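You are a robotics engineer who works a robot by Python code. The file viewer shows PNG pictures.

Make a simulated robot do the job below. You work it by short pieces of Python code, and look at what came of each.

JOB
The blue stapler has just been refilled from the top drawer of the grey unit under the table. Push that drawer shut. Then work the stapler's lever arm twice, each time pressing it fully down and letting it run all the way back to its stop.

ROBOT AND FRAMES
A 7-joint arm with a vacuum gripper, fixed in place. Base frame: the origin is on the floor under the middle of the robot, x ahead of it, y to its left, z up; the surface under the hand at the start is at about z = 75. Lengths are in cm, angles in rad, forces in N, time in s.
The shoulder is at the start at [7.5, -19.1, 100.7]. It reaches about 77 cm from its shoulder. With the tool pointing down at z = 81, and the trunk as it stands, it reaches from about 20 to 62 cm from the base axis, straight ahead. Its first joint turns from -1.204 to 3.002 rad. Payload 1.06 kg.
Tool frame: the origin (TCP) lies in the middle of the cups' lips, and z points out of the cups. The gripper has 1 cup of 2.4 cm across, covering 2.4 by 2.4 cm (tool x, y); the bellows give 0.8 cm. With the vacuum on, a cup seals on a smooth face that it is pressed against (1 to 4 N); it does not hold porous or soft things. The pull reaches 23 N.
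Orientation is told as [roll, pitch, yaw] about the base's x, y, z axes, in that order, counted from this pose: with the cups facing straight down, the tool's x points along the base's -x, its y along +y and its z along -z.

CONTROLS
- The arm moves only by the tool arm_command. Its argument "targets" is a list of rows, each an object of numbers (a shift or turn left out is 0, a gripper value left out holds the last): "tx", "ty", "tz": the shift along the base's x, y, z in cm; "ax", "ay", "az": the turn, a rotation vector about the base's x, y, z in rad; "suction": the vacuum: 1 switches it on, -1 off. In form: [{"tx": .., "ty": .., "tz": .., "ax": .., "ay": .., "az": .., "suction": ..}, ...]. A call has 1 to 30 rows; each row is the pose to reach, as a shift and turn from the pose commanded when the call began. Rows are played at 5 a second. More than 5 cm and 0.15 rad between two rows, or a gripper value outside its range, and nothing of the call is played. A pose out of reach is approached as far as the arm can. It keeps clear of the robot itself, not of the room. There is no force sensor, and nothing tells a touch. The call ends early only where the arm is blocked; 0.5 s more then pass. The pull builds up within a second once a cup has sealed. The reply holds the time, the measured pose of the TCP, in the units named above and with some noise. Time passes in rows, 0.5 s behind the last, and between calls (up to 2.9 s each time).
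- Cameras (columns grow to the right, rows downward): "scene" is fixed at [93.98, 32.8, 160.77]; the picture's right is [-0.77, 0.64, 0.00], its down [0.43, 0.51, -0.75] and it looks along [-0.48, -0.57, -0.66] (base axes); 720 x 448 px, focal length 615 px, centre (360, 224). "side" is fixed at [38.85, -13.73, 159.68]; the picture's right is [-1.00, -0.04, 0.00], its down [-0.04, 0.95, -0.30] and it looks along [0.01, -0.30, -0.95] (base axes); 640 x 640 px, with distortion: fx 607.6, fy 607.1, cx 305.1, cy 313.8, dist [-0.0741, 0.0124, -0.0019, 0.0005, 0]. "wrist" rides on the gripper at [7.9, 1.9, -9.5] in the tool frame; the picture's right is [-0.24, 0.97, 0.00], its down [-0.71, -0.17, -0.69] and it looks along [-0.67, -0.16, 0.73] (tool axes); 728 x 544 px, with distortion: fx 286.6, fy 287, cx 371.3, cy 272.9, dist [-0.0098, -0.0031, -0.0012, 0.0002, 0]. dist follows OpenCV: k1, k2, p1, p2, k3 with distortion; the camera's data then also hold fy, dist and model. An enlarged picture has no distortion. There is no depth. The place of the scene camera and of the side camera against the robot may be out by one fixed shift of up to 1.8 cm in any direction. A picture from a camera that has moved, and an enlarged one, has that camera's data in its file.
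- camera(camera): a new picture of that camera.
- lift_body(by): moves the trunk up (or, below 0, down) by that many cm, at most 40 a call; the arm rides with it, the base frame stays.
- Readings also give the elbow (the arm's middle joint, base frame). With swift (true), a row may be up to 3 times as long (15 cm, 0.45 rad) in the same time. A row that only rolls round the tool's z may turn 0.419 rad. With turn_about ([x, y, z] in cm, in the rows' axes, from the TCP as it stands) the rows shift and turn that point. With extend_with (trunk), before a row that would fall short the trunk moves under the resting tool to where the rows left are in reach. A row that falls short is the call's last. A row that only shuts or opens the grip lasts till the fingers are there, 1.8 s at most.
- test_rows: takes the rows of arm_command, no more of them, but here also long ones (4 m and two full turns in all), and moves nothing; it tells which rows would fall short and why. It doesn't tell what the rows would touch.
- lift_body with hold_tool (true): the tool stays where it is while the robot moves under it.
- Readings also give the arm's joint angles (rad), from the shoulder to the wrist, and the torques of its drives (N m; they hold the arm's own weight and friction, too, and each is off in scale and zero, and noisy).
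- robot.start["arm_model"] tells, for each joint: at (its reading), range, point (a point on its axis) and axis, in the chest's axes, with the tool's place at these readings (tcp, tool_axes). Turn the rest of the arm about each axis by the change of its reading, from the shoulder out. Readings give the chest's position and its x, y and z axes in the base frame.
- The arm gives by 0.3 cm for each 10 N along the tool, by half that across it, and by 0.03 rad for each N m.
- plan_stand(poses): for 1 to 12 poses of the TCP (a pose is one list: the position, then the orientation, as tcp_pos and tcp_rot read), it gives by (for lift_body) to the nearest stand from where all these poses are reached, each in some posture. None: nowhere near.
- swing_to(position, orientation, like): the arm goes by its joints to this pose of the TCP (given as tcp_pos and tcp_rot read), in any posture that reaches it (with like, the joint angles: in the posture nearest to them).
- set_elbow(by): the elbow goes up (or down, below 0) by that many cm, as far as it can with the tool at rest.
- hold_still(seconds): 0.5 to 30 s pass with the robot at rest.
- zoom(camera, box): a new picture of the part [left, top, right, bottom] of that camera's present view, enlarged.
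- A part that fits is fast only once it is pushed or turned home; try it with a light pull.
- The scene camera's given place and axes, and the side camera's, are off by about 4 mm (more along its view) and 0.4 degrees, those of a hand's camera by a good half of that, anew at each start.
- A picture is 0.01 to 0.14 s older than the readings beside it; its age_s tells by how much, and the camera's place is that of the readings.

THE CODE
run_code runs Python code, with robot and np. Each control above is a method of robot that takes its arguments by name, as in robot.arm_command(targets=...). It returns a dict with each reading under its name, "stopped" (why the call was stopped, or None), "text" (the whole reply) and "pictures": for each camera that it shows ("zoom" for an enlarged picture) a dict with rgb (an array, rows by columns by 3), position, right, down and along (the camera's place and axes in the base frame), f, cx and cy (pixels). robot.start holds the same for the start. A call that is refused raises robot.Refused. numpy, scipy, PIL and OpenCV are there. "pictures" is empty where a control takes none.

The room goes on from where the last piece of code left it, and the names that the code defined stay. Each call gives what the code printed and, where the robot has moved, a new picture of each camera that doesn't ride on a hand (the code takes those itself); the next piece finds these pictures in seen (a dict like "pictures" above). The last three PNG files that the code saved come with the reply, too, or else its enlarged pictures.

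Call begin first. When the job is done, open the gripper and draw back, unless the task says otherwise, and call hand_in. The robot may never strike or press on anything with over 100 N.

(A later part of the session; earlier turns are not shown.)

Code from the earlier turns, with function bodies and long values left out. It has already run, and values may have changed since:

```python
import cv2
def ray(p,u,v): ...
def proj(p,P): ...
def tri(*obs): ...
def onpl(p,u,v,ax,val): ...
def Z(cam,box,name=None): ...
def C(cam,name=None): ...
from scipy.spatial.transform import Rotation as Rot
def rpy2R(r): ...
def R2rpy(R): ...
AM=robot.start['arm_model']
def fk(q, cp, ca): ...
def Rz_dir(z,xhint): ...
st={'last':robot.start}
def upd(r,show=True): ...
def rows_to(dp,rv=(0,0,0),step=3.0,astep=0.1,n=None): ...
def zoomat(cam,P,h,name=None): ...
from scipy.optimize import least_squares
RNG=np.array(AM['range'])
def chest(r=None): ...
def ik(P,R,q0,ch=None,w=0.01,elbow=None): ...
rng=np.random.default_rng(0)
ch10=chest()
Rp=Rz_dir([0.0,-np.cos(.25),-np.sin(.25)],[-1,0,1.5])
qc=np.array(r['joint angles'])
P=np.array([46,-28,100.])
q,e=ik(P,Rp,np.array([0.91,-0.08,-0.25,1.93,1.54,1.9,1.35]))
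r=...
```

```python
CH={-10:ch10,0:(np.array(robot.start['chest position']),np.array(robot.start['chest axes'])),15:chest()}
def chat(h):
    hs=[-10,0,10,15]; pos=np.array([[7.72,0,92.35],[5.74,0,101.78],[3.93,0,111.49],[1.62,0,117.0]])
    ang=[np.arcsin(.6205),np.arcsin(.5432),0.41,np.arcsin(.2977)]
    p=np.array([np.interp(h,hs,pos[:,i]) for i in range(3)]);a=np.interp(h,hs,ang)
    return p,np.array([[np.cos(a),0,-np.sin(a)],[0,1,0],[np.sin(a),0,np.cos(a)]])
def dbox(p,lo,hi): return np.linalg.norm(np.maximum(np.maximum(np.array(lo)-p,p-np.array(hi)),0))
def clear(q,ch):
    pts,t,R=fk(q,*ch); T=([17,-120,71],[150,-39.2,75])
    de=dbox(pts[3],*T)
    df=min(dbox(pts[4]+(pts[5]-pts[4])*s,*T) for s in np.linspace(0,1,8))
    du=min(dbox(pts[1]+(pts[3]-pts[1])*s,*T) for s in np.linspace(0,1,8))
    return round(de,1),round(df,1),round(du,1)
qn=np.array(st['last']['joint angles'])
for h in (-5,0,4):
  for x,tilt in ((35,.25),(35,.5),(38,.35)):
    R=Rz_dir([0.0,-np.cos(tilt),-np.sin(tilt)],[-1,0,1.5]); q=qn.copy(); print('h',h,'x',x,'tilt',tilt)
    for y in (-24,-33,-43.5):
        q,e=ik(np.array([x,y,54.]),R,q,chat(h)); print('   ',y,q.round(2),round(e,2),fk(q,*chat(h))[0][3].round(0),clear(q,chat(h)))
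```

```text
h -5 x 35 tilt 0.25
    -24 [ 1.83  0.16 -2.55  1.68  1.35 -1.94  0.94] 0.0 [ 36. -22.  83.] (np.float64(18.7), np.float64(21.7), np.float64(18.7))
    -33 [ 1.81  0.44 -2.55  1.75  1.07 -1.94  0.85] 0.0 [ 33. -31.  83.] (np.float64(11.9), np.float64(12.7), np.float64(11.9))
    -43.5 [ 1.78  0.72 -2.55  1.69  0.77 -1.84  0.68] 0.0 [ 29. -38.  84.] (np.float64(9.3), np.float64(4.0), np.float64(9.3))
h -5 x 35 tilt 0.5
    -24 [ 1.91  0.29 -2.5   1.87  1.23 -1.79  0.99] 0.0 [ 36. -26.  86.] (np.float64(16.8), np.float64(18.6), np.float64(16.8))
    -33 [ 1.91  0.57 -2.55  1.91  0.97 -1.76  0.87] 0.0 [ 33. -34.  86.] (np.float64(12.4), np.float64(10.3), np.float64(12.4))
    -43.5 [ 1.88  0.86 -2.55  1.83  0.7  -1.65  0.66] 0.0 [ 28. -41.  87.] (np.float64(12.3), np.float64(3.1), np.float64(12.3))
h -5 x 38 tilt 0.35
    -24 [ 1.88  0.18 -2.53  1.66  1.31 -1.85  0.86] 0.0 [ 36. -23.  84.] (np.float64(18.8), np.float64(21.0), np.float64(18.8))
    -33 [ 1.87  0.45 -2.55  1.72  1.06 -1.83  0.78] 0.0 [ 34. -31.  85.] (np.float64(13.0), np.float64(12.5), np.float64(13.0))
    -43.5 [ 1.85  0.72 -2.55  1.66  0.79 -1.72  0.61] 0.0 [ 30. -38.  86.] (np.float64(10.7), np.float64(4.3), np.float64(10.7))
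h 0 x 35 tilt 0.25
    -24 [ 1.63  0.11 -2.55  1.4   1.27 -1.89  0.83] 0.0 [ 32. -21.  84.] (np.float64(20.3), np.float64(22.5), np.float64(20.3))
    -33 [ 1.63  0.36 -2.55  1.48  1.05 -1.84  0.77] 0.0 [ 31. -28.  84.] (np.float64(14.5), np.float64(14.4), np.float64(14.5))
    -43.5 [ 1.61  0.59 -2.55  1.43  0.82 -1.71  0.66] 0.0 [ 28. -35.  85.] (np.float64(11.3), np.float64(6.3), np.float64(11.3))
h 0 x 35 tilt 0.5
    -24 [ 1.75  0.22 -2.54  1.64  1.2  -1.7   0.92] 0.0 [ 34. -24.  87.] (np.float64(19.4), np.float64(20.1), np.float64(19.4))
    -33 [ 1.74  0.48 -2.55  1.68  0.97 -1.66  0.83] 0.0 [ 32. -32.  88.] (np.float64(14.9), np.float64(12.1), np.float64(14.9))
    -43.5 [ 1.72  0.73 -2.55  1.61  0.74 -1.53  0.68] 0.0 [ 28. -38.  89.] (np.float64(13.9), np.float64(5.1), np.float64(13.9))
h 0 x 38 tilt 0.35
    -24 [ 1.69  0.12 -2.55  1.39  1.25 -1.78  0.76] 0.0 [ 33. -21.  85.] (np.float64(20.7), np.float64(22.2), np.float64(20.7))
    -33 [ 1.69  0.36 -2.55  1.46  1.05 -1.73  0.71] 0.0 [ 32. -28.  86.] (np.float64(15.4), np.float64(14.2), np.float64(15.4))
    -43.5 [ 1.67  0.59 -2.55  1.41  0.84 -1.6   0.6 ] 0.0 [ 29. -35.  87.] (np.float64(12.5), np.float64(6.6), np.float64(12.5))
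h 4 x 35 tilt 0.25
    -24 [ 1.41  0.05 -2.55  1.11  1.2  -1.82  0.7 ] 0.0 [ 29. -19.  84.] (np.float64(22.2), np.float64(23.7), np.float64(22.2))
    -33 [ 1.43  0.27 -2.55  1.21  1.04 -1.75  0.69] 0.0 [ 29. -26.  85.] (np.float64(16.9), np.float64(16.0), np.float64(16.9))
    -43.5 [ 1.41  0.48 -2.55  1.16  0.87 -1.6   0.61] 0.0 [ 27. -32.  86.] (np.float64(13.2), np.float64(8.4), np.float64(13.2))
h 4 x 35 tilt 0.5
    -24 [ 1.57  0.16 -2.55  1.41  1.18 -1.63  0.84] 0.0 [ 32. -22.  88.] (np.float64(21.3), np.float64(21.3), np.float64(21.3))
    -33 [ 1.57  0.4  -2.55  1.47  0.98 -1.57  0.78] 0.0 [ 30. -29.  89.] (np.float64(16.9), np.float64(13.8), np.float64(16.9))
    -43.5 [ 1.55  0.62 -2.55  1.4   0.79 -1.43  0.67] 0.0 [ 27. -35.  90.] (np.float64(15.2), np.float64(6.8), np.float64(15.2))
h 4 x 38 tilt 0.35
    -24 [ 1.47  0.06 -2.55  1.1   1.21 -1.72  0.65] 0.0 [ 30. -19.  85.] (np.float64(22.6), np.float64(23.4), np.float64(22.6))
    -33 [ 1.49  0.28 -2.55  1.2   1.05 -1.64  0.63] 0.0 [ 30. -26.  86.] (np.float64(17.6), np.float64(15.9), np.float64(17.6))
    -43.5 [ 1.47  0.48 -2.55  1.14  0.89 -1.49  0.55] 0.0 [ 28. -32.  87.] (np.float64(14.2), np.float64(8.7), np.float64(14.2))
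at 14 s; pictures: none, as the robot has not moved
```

```python
def Rpush(yaw,tilt,xh=(-1,0,1.5)): return Rz_dir([np.sin(yaw)*np.cos(tilt),-np.cos(yaw)*np.cos(tilt),-np.sin(tilt)],xh)
R=Rpush(.45,.25);P=np.array([50,-36,100.])
qn=np.array(st['last']['joint angles'])
sol={}
for name,q0 in (('A',[0.8,0.3,-0.4,1.4,-1.2,-1.5,-1.2]),('B',[0.8,0.3,-0.4,1.8,1.8,1.5,1.4])):
    q,e=ik(P,R,np.array(q0)); sol[name]=q; print(name,q.round(2),round(e,2))
    for s in np.linspace(0,1,7):
        pts,t,_=fk(qn+(q-qn)*s,*chest()); print('   ',pts[3].round(0),pts[5].round(0),t.round(0))
```

```text
A [ 0.73  0.23 -0.29  1.64 -0.93 -1.56 -1.41] 0.0
    [ 32. -26. 124.] [ 46. -10. 105.] [ 46. -28. 100.]
    [ 33. -25. 118.] [ 43.  -1. 105.] [ 50. -15.  96.]
    [ 33. -25. 112.] [ 42.   3. 109.] [53. -5. 97.]
    [ 31. -24. 105.] [ 42.   2. 112.] [ 56.  -3. 101.]
    [ 28. -24. 100.] [ 43.  -4. 113.] [ 58.  -9. 104.]
    [ 24. -25.  95.] [ 44. -11. 110.] [ 57. -22. 103.]
    [ 18. -25.  91.] [ 42. -20. 105.] [ 50. -36. 100.]
B [ 0.7   0.26 -0.06  1.99  2.28  1.59  1.35] 0.0
    [ 32. -26. 124.] [ 46. -10. 105.] [ 46. -28. 100.]
    [ 33. -25. 118.] [ 42.  -2. 103.] [41. -8. 86.]
    [ 33. -25. 111.] [ 40.   3. 106.] [35. 14. 92.]
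    [ 31. -25. 105.] [ 40.   3. 109.] [ 38.  21. 111.]
    [ 28. -25. 100.] [ 41.  -1. 110.] [ 50.   8. 123.]
    [ 24. -26.  95.] [ 43.  -9. 109.] [ 58. -16. 117.]
    [ 18. -27.  91.] [ 42. -20. 105.] [ 50. -36. 100.]
at 14 s; pictures: none, as the robot has not moved
```

```python
try:
    r=upd(robot.swing_to(position=P.tolist(),orientation=R2rpy(R).tolist(),like=sol['A'].tolist())); print(r['text'])
except robot.Refused as ex: print('refused',ex)
```

```text
t 16.2 pos [50.16, -35.99, 100.01] rot [-1.14, 0.934, 0.807] stopped None
  q [1.524, 0.897, -1.695, 1.848, 0.122, -2.0, -0.492] tau [12.94, 1.15, 4.57, 0.48, -1.1, -0.2, 0.07] elbow [23.16, -40.97, 108.73] chest [1.61, 0.08, 117.07]
clock: 16.2
tcp_pos: [50.16, -35.99, 100.01]
tcp_rot: [-1.14, 0.934, 0.807]
joint angles: [1.524, 0.897, -1.695, 1.848, 0.122, -2.0, -0.492]
joint torques: [12.94, 1.15, 4.57, 0.48, -1.1, -0.2, 0.07]
elbow: [23.16, -40.97, 108.73]
trunk travel left (down, up): [-45.0, 4.2]
chest position: [1.61, 0.08, 117.07]
chest axes: [[0.9554, -0.0001, -0.2953], [0.0, 1.0, -0.0001], [0.2953, 0.0, 0.9554]]
at 16 s; pictures: scene, side
```

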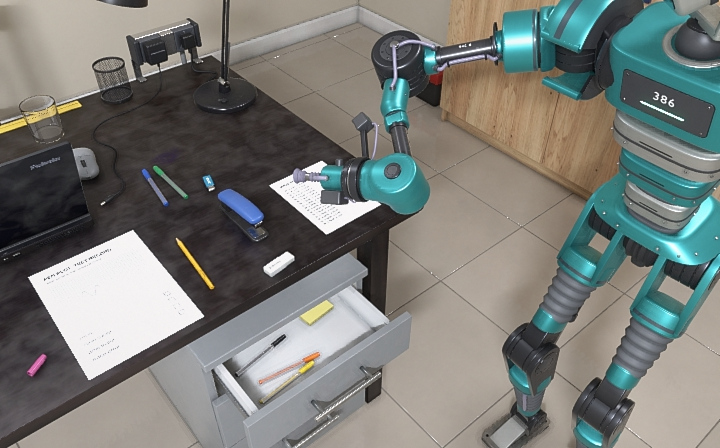

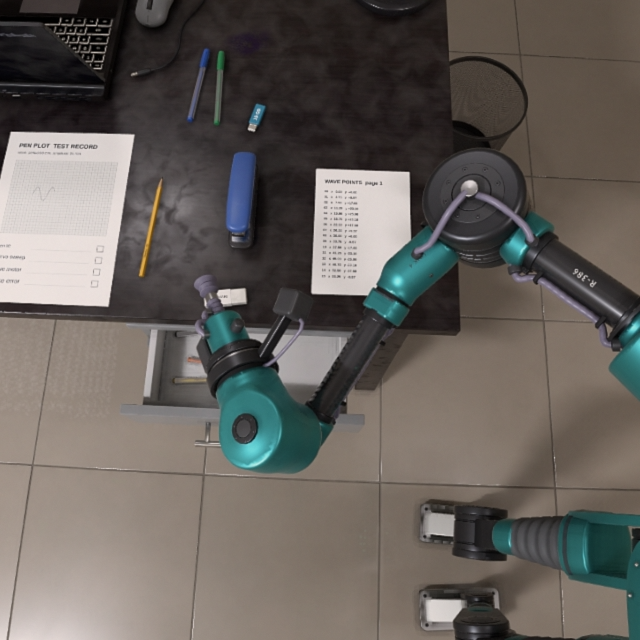

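```python
try:
    r=upd(robot.set_elbow(by=-18)); print(r['text'])
except robot.Refused as ex: print('refused',ex)
```

```text
t 18.1 pos [50.13, -35.97, 100.04] rot [-1.134, 0.935, 0.809] stopped None
  q [0.742, 0.276, -0.337, 1.642, -0.89, -1.597, -1.381] tau [11.83, 1.39, 1.5, 2.87, -1.04, 0.2, 0.06] elbow [18.68, -26.51, 91.11] chest [1.62, 0.08, 117.04]
clock: 18.1
tcp_pos: [50.13, -35.97, 100.04]
tcp_rot: [-1.134, 0.935, 0.809]
joint angles: [0.742, 0.276, -0.337, 1.642, -0.89, -1.597, -1.381]
joint torques: [11.83, 1.39, 1.5, 2.87, -1.04, 0.2, 0.06]
elbow: [18.68, -26.51, 91.11]
trunk travel left (down, up): [-45.0, 4.2]
chest position: [1.62, 0.08, 117.04]
chest axes: [[0.9552, -0.0001, -0.296], [0.0001, 1.0, -0.0002], [0.296, 0.0001, 0.9552]]
at 18 s; pictures: scene, side
```

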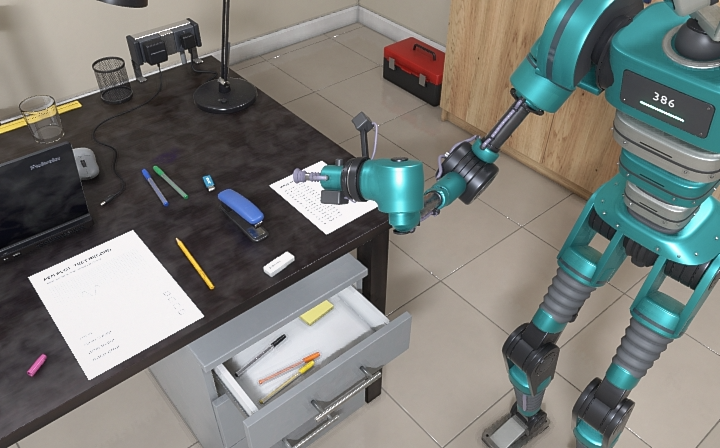

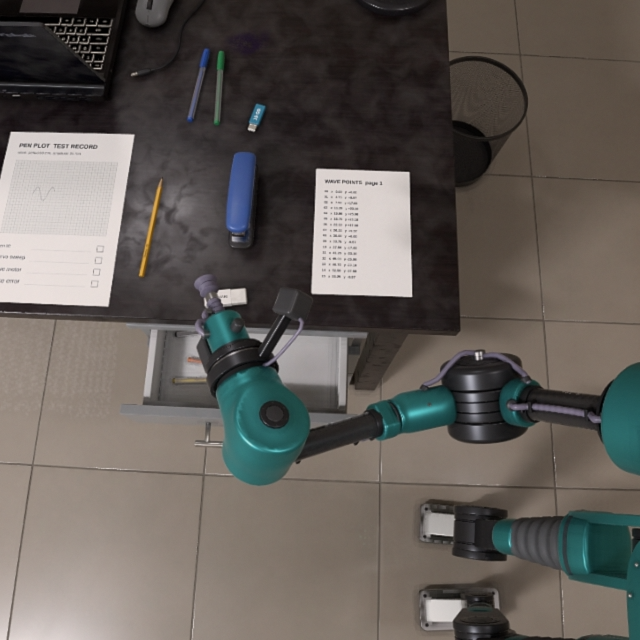

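```python
def cur():
    r=st['last']; return np.array(r['tcp_pos']),rpy2R(r['tcp_rot'])
def goto(P,R=None,step=3.0,astep=0.1,test=True,show=True):
    p,Rc=cur()
    rv=np.zeros(3) if R is None else Rot.from_matrix(R@Rc.T).as_rotvec()
    rows=rows_to(np.array(P,float)-p,rv,step,astep)
    if test:
        t=robot.test_rows(targets=rows)['text']
        if 'every row is in reach' not in t:
            print('TEST:',t); return None
    return upd(robot.arm_command(targets=rows),show)
r=goto([42,-25,94],Rpush(.3,.25))
if r: r=goto([36,-23,82],Rpush(.2,.25))
```

```text
t 19.5 pos [41.89, -25.18, 93.98] rot [-1.164, 0.925, 0.633] stopped None
  q [0.506, -0.031, -0.394, 1.66, -1.314, -1.737, -1.225] tau [10.03, -1.57, 0.19, 3.35, -0.85, 0.01, -0.02] elbow [12.45, -17.08, 87.6] chest [1.62, 0.05, 117.06]
t 20.9 pos [35.97, -22.79, 81.86] rot [-1.148, 0.917, 0.54] stopped None
  q [0.309, -0.079, -0.412, 1.428, -1.36, -1.761, -0.803] tau [6.83, -2.66, -0.16, 3.63, -0.88, -0.08, -0.02] elbow [6.64, -15.83, 86.68] chest [1.61, 0.07, 117.06]
at 21 s; pictures: scene, side
```

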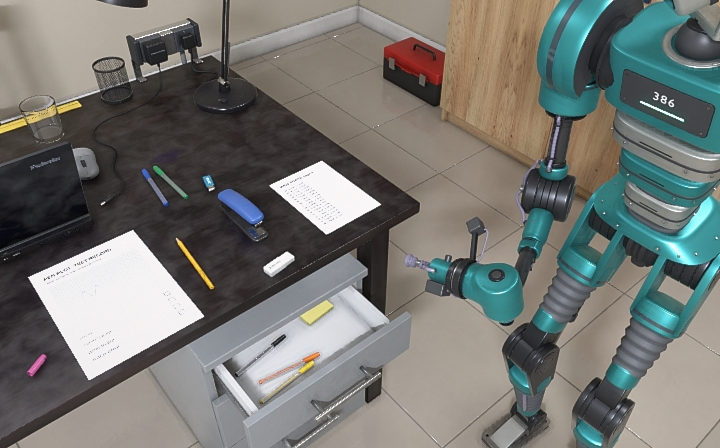

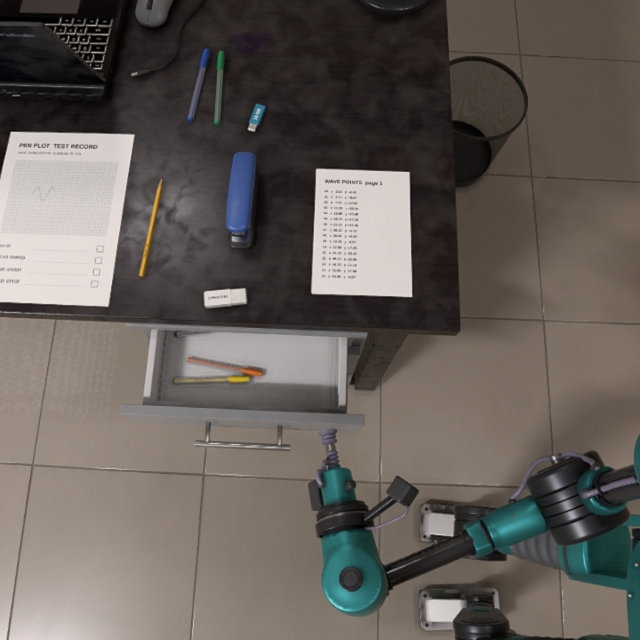

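```python
r=upd(robot.lift_body(by=-15)); print(r['text'])
w=C('wrist','a.png')
za=Z('scene',[340,150,660,350],'b.png')
```

```text
t 23.3 pos [36.0, -22.92, 67.09] rot [-1.138, 0.918, 0.547] stopped None
  q [0.414, -0.18, -0.307, 1.581, -1.522, -1.649, -0.853] tau [4.18, -2.39, -0.86, 3.14, -0.98, -0.09, 0.08] elbow [5.68, -12.84, 71.11] chest [5.77, -0.08, 101.9]
clock: 23.3
tcp_pos: [36.0, -22.92, 67.09]
tcp_rot: [-1.138, 0.918, 0.547]
joint angles: [0.414, -0.18, -0.307, 1.581, -1.522, -1.649, -0.853]
joint torques: [4.18, -2.39, -0.86, 3.14, -0.98, -0.09, 0.08]
elbow: [5.68, -12.84, 71.11]
trunk travel left (down, up): [-30.0, 19.2]
chest position: [5.77, -0.08, 101.9]
chest axes: [[0.8404, 0.0, -0.542], [0.0, 1.0, 0.0], [0.542, 0.0, 0.8404]]
at 23 s; pictures: scene, side, a.png, b.png
```

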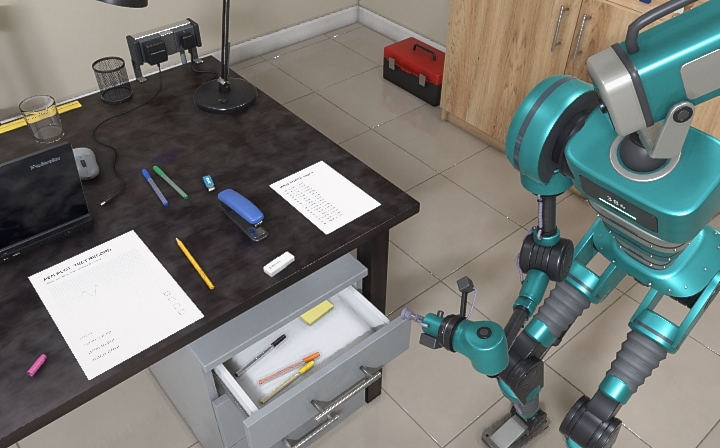

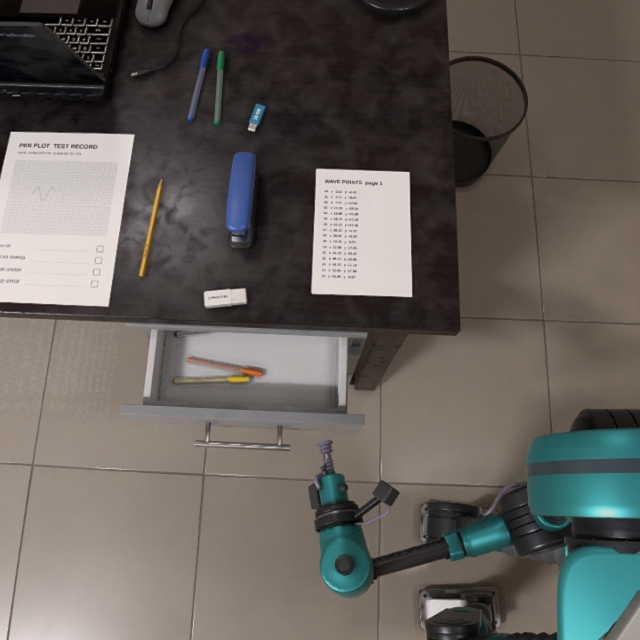

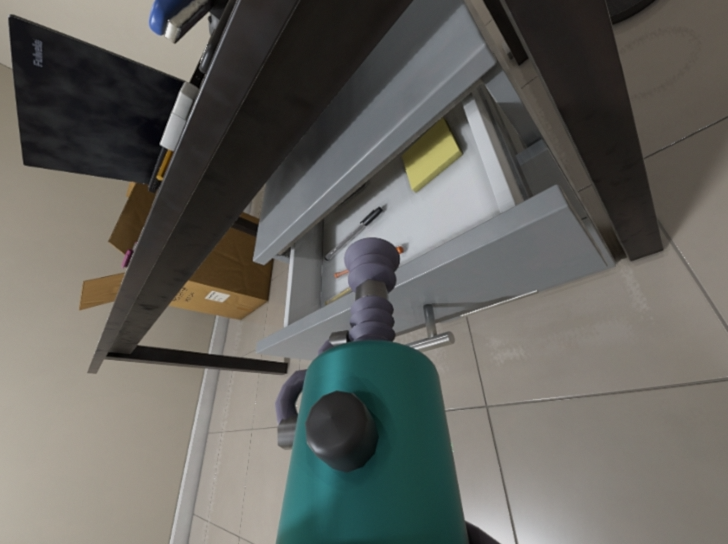

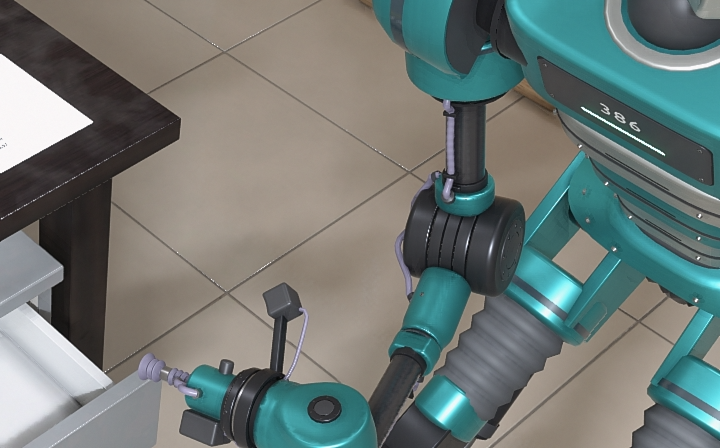

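```python
w2=w
print('knee',tri((seen['scene'],515,358),(seen['side'],445,523)))
r=goto([35.5,-23.5,60],Rpush(.15,.25),step=2)
if r: r=goto([35.5,-23.5,53],Rpush(.12,.22),step=2)
w3=C('wrist','a.png')
za=Z('scene',[300,260,600,448],'b.png');zb=Z('side',[240,330,440,530],'c.png')
```

```text
knee (array([ 12.83, -10.17,  44.51]), [0.76, 0.76])
t 24.6 pos [35.47, -23.59, 60.11] rot [-1.163, 0.917, 0.481] stopped None
  q [0.45, -0.169, -0.26, 1.299, -1.494, -1.637, -0.588] tau [4.38, -2.88, -0.78, 3.31, -0.83, -0.13, -0.01] elbow [6.69, -13.11, 71.03] chest [5.76, -0.08, 101.9]
t 25.7 pos [35.48, -23.42, 52.75] rot [-1.189, 0.927, 0.438] stopped None
  q [0.579, -0.18, -0.227, 0.867, -1.466, -1.62, -0.284] tau [5.31, -2.18, -0.47, 2.81, -0.68, -0.27, -0.04] elbow [10.45, -13.1, 71.42] chest [5.77, -0.08, 101.9]
at 26 s; pictures: scene, side, a.png, b.png, c.png
```

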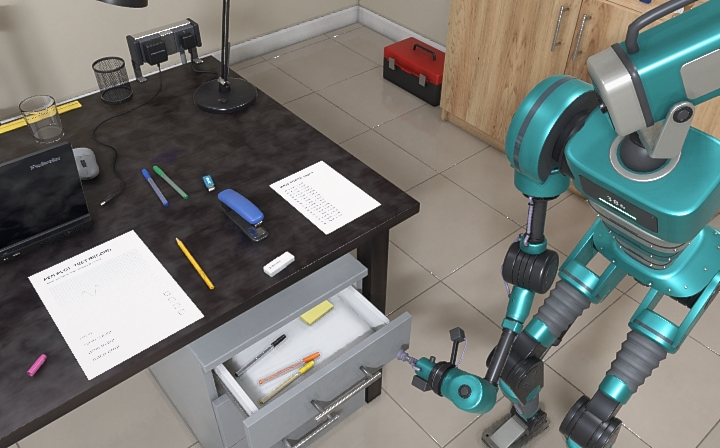

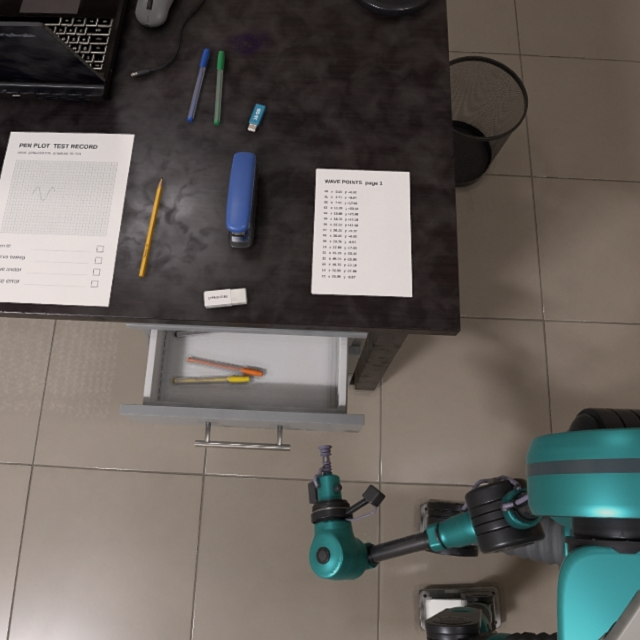

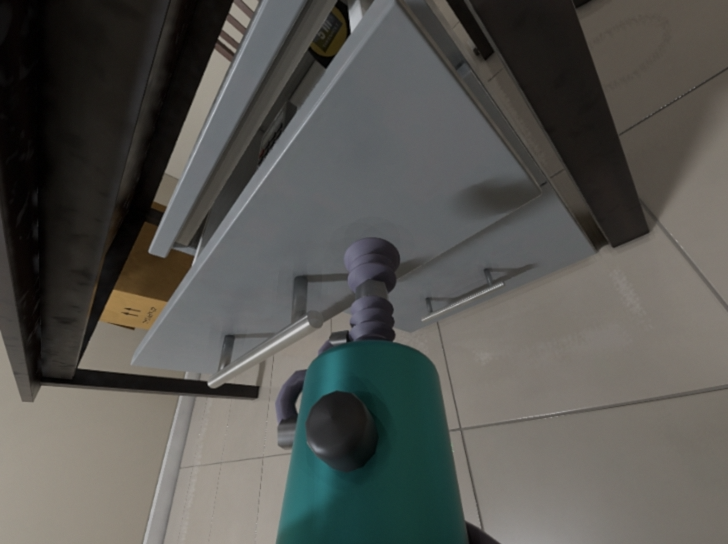

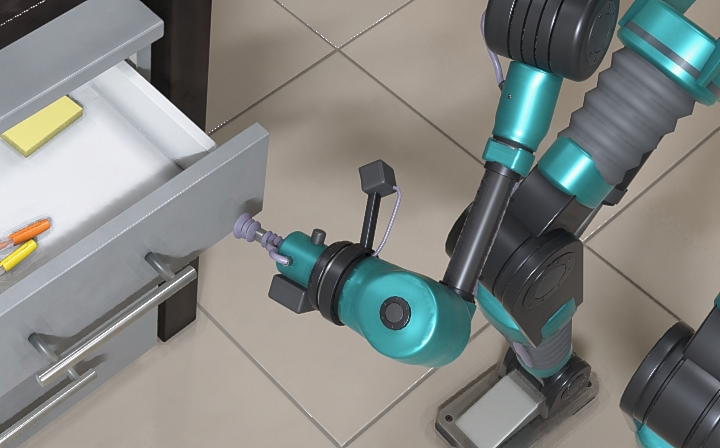

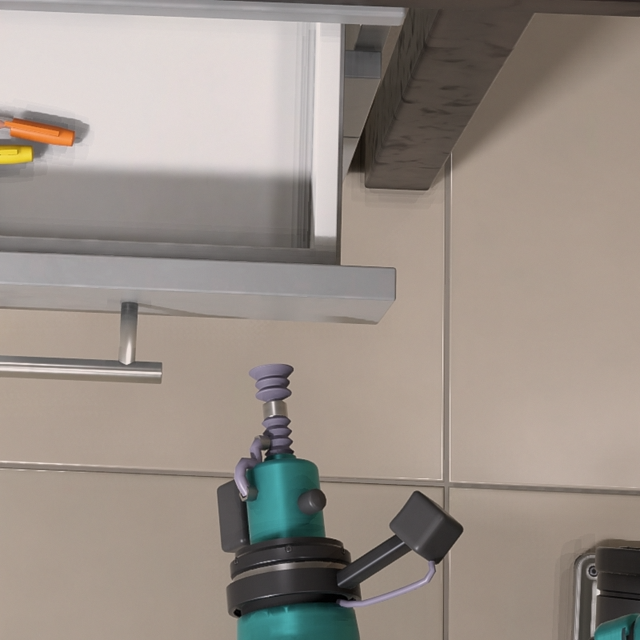

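```python
p,Rc=cur()
print('tcp side',proj(zb,p),'scene',proj(za,p))
X,e=tri((za,243,225),(zb,271,370)); print(X,e,X-p)
off=X-p
print('front top R',tri((za,268,134),(zb,396,299))[0]-off)
print('front bottom R',onpl(zb,378,323,1,-27.5+off[1])-off)
print('wrist: front top R corner',tri((w2,558,184),(w3,396,-5)))
print('wrist: front top L corner',tri((w2,257,349),(w3,131,363)))
print('wrist: unit top L corner',tri((w2,254,260),(w3,149,252)))
print('wrist: handle R end',tri((w2,449,338),(w3,316,320)))
z6=Z('wrist',[200,0,440,180],'a.png')
z7=Z('wrist',[400,0,660,300],'b.png')
z8=Z('side',[320,310,390,380],'c.png')
```

```text
tcp side [277.03561411 361.26087827] scene [243.18834025 217.99776369]
[ 35.82 -23.    52.42] [0.04, 0.04] [ 0.34  0.42 -0.33]
front top R [ 29.11 -27.1   57.08]
front bottom R [ 28.63 -27.5   41.01]
wrist: front top R corner (array([ 29.43, -28.95,  56.75]), [0.07, 0.07])
wrist: front top L corner (array([ 70.39, -27.38,  57.14]), [0.15, 0.15])
wrist: unit top L corner (array([ 70.75, -42.1 ,  59.49]), [0.03, 0.03])
wrist: handle R end (array([ 42.  , -23.29,  51.31]), [0.1, 0.1])
at 26 s; pictures: a.png, b.png, c.png
```

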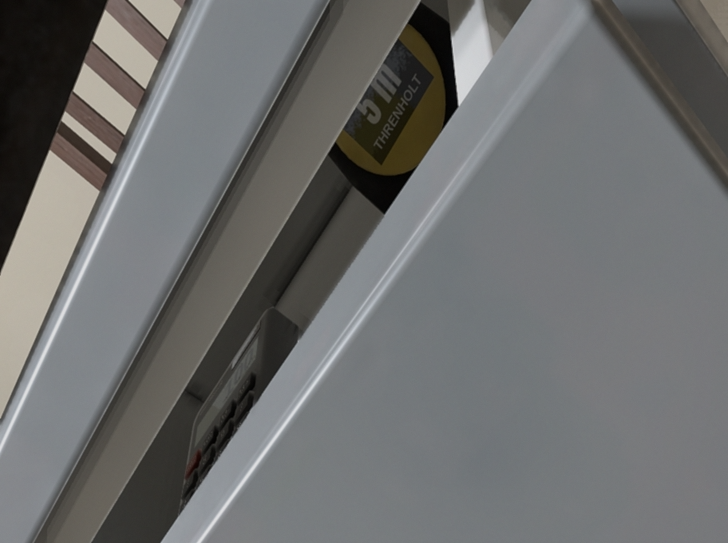

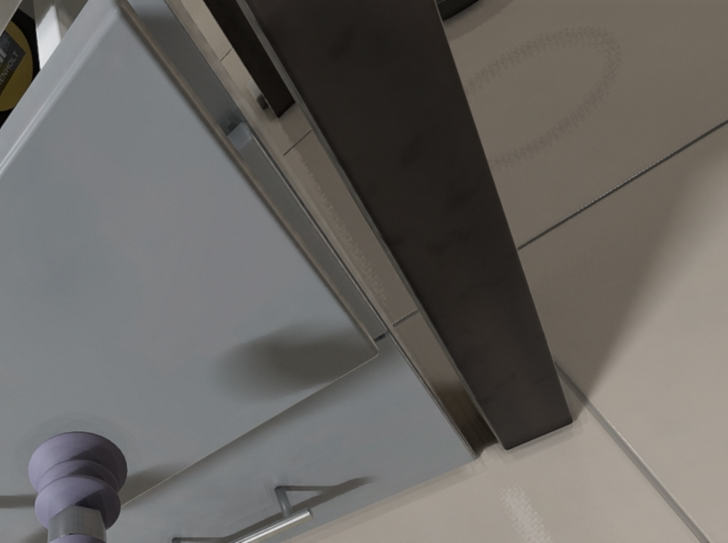

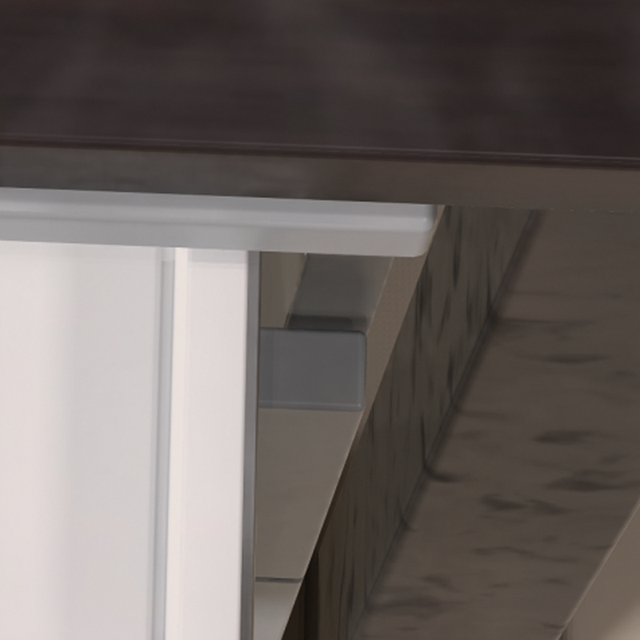

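```python
print('lower drawer front edge',onpl(z8,363,407,2,40.7+off[2])-off, 'back edge',onpl(z8,365,333,2,40.7+off[2])-off)
r=goto([35.5,-26,53],Rpush(.08,.18),step=1.0)
if r: r=goto([35.5,-34,53],Rpush(.05,.12),step=0.6)
w4=C('wrist','a.png')
za=Z('scene',[200,240,500,448],'b.png');zb=Z('side',[240,300,440,500],'c.png')
```

```text
lower drawer front edge [ 28.66 -43.06  40.7 ] back edge [ 28.64 -44.75  40.7 ]
t 26.8 pos [35.71, -25.98, 52.82] rot [-1.252, 0.952, 0.337] stopped None
  q [0.611, -0.148, -0.195, 0.829, -1.456, -1.641, -0.278] tau [5.65, -1.96, -0.43, 2.84, -0.82, -0.31, -0.02] elbow [11.16, -14.15, 71.19] chest [5.77, -0.08, 101.9]
t 30.0 pos [35.29, -33.67, 53.09] rot [-1.363, 0.965, 0.231] stopped None
  q [0.602, -0.014, -0.15, 0.846, -1.426, -1.573, -0.279] tau [5.62, 1.06, 1.0, 2.82, -0.47, -0.57, -0.01] elbow [11.26, -18.48, 70.98] chest [5.78, -0.06, 101.9]
at 30 s; pictures: scene, side, a.png, b.png, c.png
```

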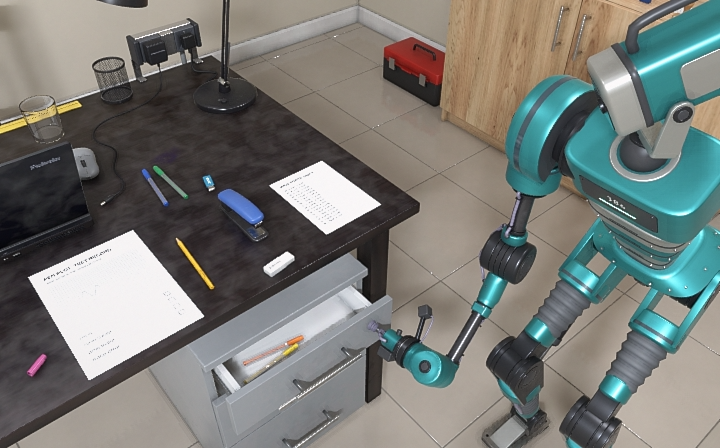

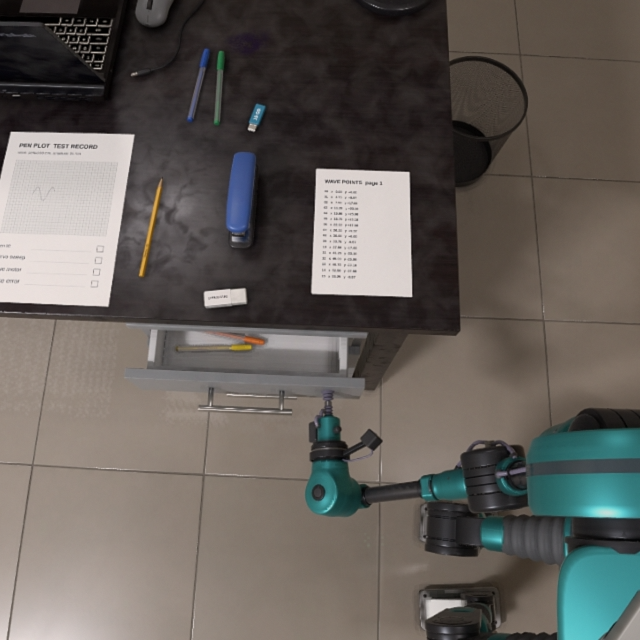

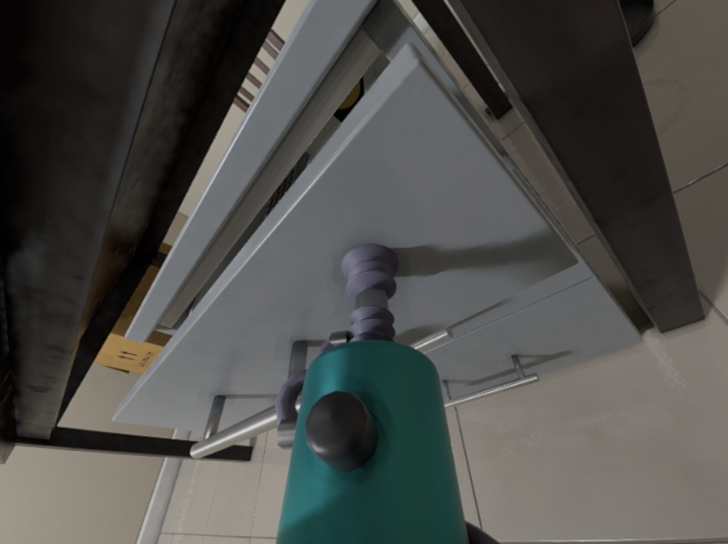

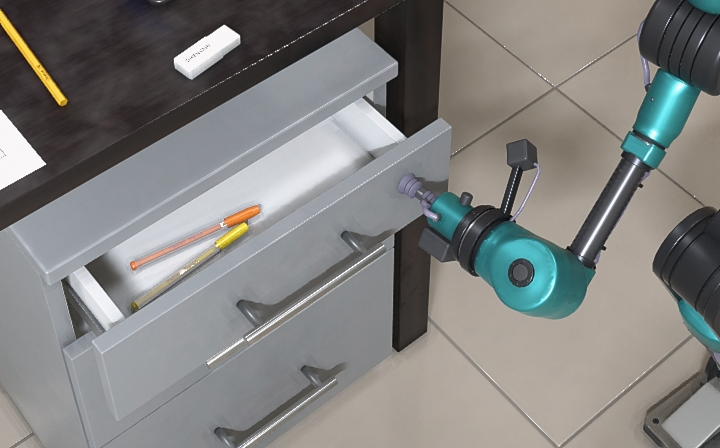

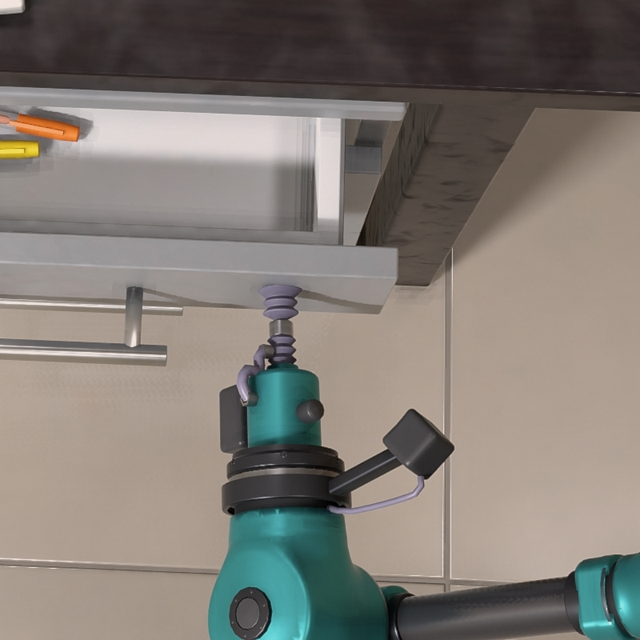

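```python
print('front top R',tri((za,452,126),(zb,397,281))[0]-off, onpl(zb,397,281,2,57.08+off[2])-off)
print('front L bottom / lower top',onpl(za,119,421,0,71.0),onpl(za,70,360,0,71.0),onpl(za,100,350,0,71.0))
r=goto([35.4,-40.5,53],None,step=0.6)
w5=C('wrist','a.png')
za=Z('scene',[190,340,310,448],'b.png');zb=Z('side',[290,300,410,420],'c.png')
```

```text
front top R [ 29.21 -33.1   57.74] [ 29.07 -33.13  57.08]
front L bottom / lower top [ 71.   -33.62  44.59] [ 71.   -43.23  43.28] [ 71.   -33.9   56.42]
t 32.7 pos [35.36, -40.64, 53.22] rot [-1.365, 0.969, 0.222] stopped None
  q [0.602, 0.101, -0.103, 0.846, -1.368, -1.466, -0.284] tau [6.04, 2.34, 1.34, 2.71, -0.3, -0.17, 0.0] elbow [11.01, -21.95, 70.78] chest [5.76, -0.06, 101.9]
at 33 s; pictures: scene, side, a.png, b.png, c.png
```

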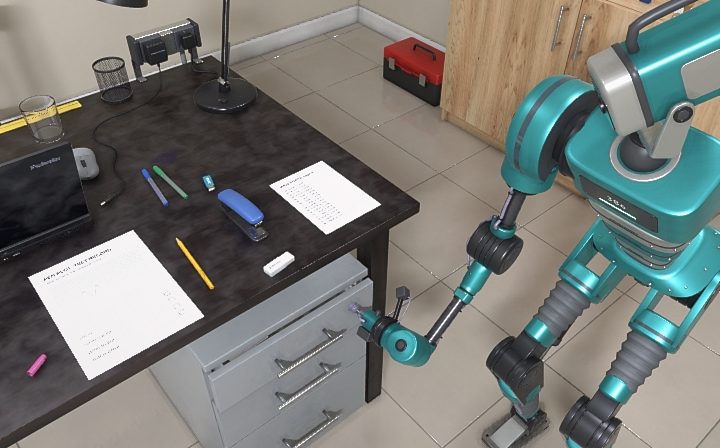

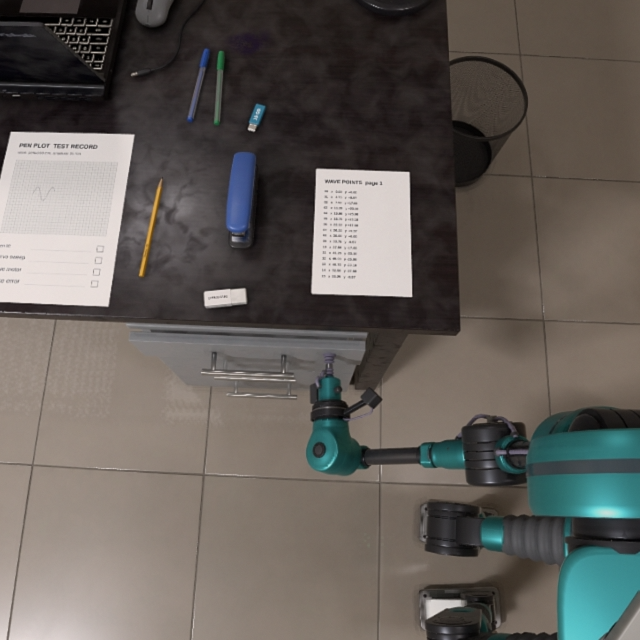

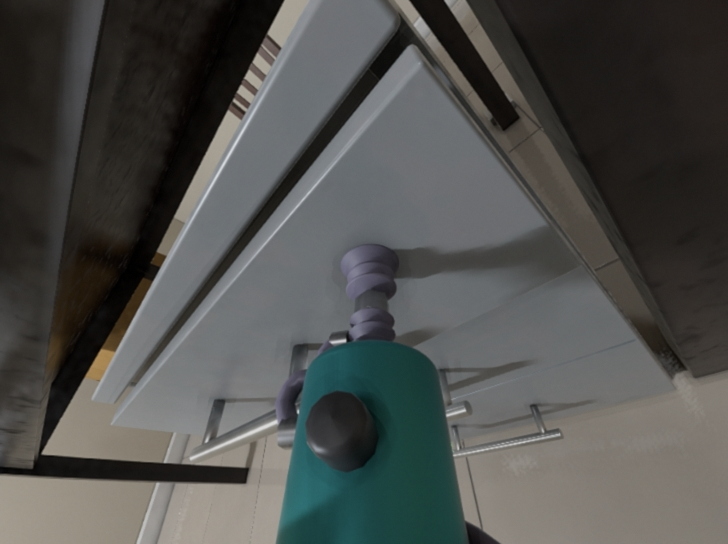

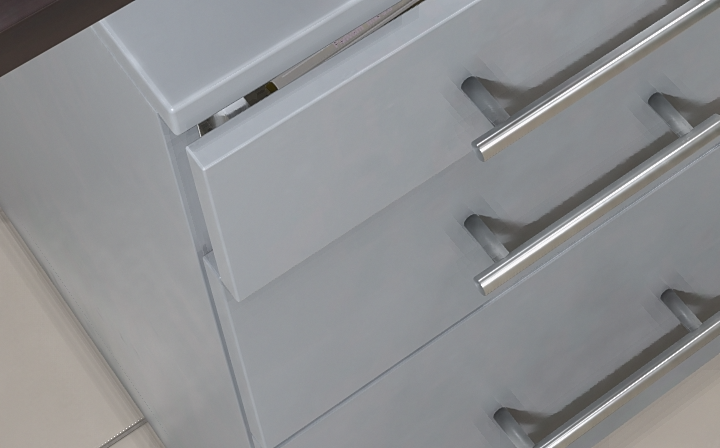

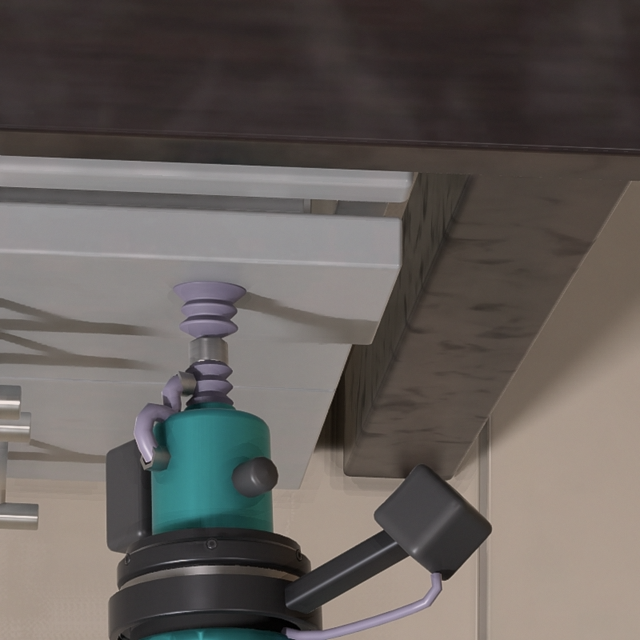

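```python
a=onpl(za,239,302,0,71.0);b=onpl(za,221,283,0,71.0);c=onpl(za,263,445,0,71.0);d=onpl(za,205,169,0,71.0)
print(a,d,'| lower',b,c)
print('handles',onpl(za,479,152,0,58.65),onpl(za,480,286,0,58.65))
r=goto([35.36,-42.6,53.2],None,step=0.4)
za=Z('scene',[190,340,310,448],'b.png');zb=Z('side',[290,300,410,420],'c.png');w5=C('wrist','a.png')
```

```text
[ 71.   -40.64  44.31] [ 71.   -40.25  56.47] | lower [ 71.   -42.68  43.54] [ 71.   -43.32  26.13]
handles [ 58.65 -36.05  51.03] [ 58.65 -38.3   35.88]
t 34.2 pos [35.56, -42.52, 53.03] rot [-1.365, 0.969, 0.222] stopped None
  q [0.611, 0.134, -0.091, 0.826, -1.354, -1.433, -0.274] tau [6.2, 3.03, 1.73, 2.14, -0.21, -0.58, 0.06] elbow [11.46, -22.72, 70.98] chest [5.78, -0.06, 101.89]
at 34 s; pictures: scene, side, b.png, c.png, a.png
```

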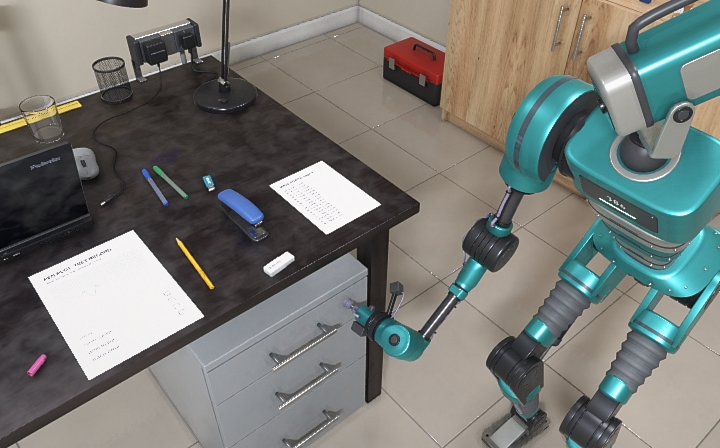

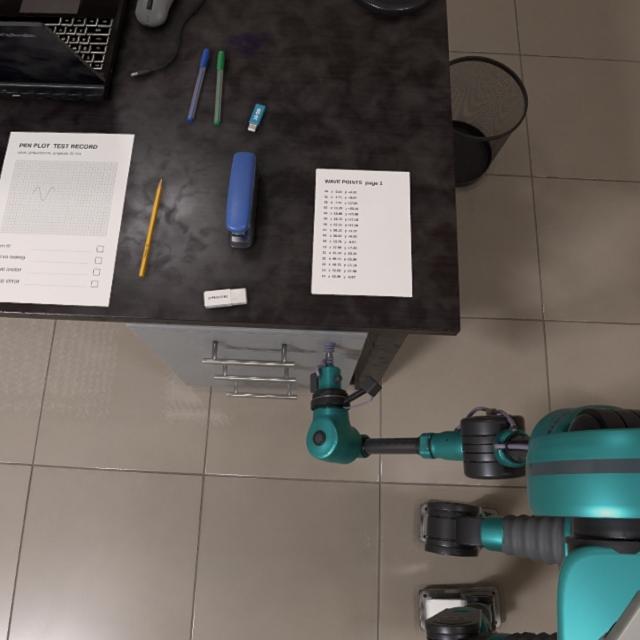

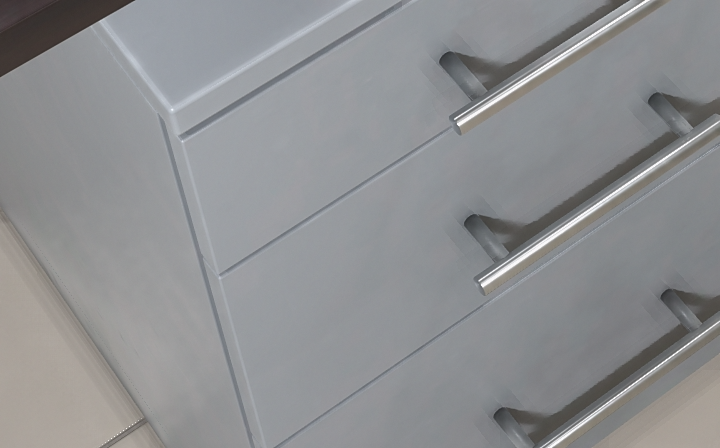

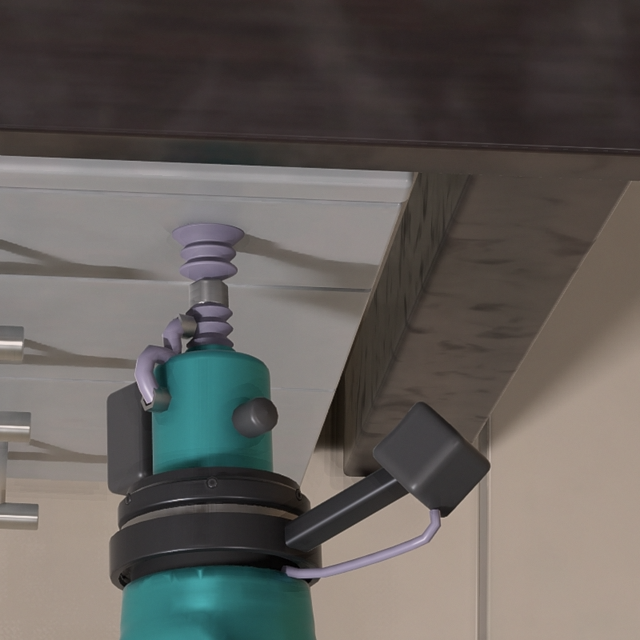

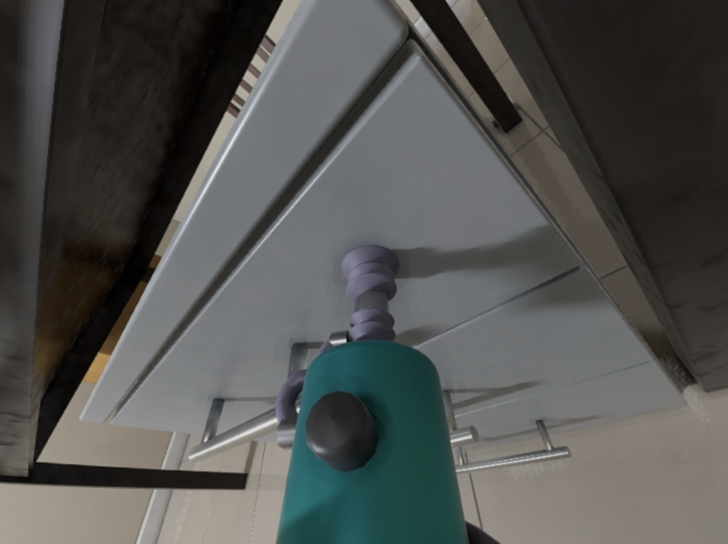

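```python
zA=Z('scene',[200,360,280,410])
r=upd(robot.arm_command(targets=rows_to([0,-0.3,0],n=2)))
zB=Z('scene',[200,360,280,410])
r=upd(robot.arm_command(targets=rows_to([0,1.5,0],n=3)))
r=goto([35.5,-32,53.5],Rpush(.12,.2),step=2)
zC=Z('scene',[200,360,280,410],'a.png')
def shift(p,q,box):
    l,t,rr,b=box
    A=cv2.cvtColor(p['rgb'][t:b,l:rr],cv2.COLOR_RGB2GRAY).astype(np.float32);B=cv2.cvtColor(q['rgb'][t:b,l:rr],cv2.COLOR_RGB2GRAY).astype(np.float32)
    M=np.eye(2,3,dtype=np.float32)
    cc,M=cv2.findTransformECC(A,B,M,cv2.MOTION_TRANSLATION,(3,100,1e-6),None,5)
    return M[:,2].round(2),round(cc,3)
print(shift(zA,zB,(540,0,719,110)),shift(zA,zC,(540,0,719,110)))
w6=C('wrist','b.png')
```

```text
t 35.0 pos [35.44, -42.88, 52.89] rot [-1.365, 0.969, 0.222] stopped None
  q [0.614, 0.138, -0.091, 0.817, -1.353, -1.428, -0.271] tau [6.18, 3.64, 2.08, 2.12, -0.05, -0.75, 0.05] elbow [11.8, -22.96, 71.04] chest [5.79, -0.05, 101.89]
t 35.9 pos [35.42, -41.53, 53.11] rot [-1.363, 0.966, 0.218] stopped None
  q [0.606, 0.119, -0.098, 0.838, -1.36, -1.45, -0.278] tau [6.87, 0.74, 0.48, 2.41, -0.7, -0.39, 0.01] elbow [11.2, -22.26, 70.93] chest [5.77, -0.07, 101.9]
t 37.3 pos [35.45, -31.9, 53.62] rot [-1.23, 0.947, 0.403] stopped None
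  q [0.529, -0.021, -0.183, 1.005, -1.401, -1.522, -0.367] tau [5.98, -0.64, 0.09, 2.63, -0.83, -0.32, 0.07] elbow [8.9, -17.97, 70.48] chest [5.78, -0.08, 101.9]
(array([-0.01, -0.  ], dtype=float32), 1.0) (array([-0.02, -0.03], dtype=float32), 1.0)
at 37 s; pictures: scene, side, a.png, b.png
```

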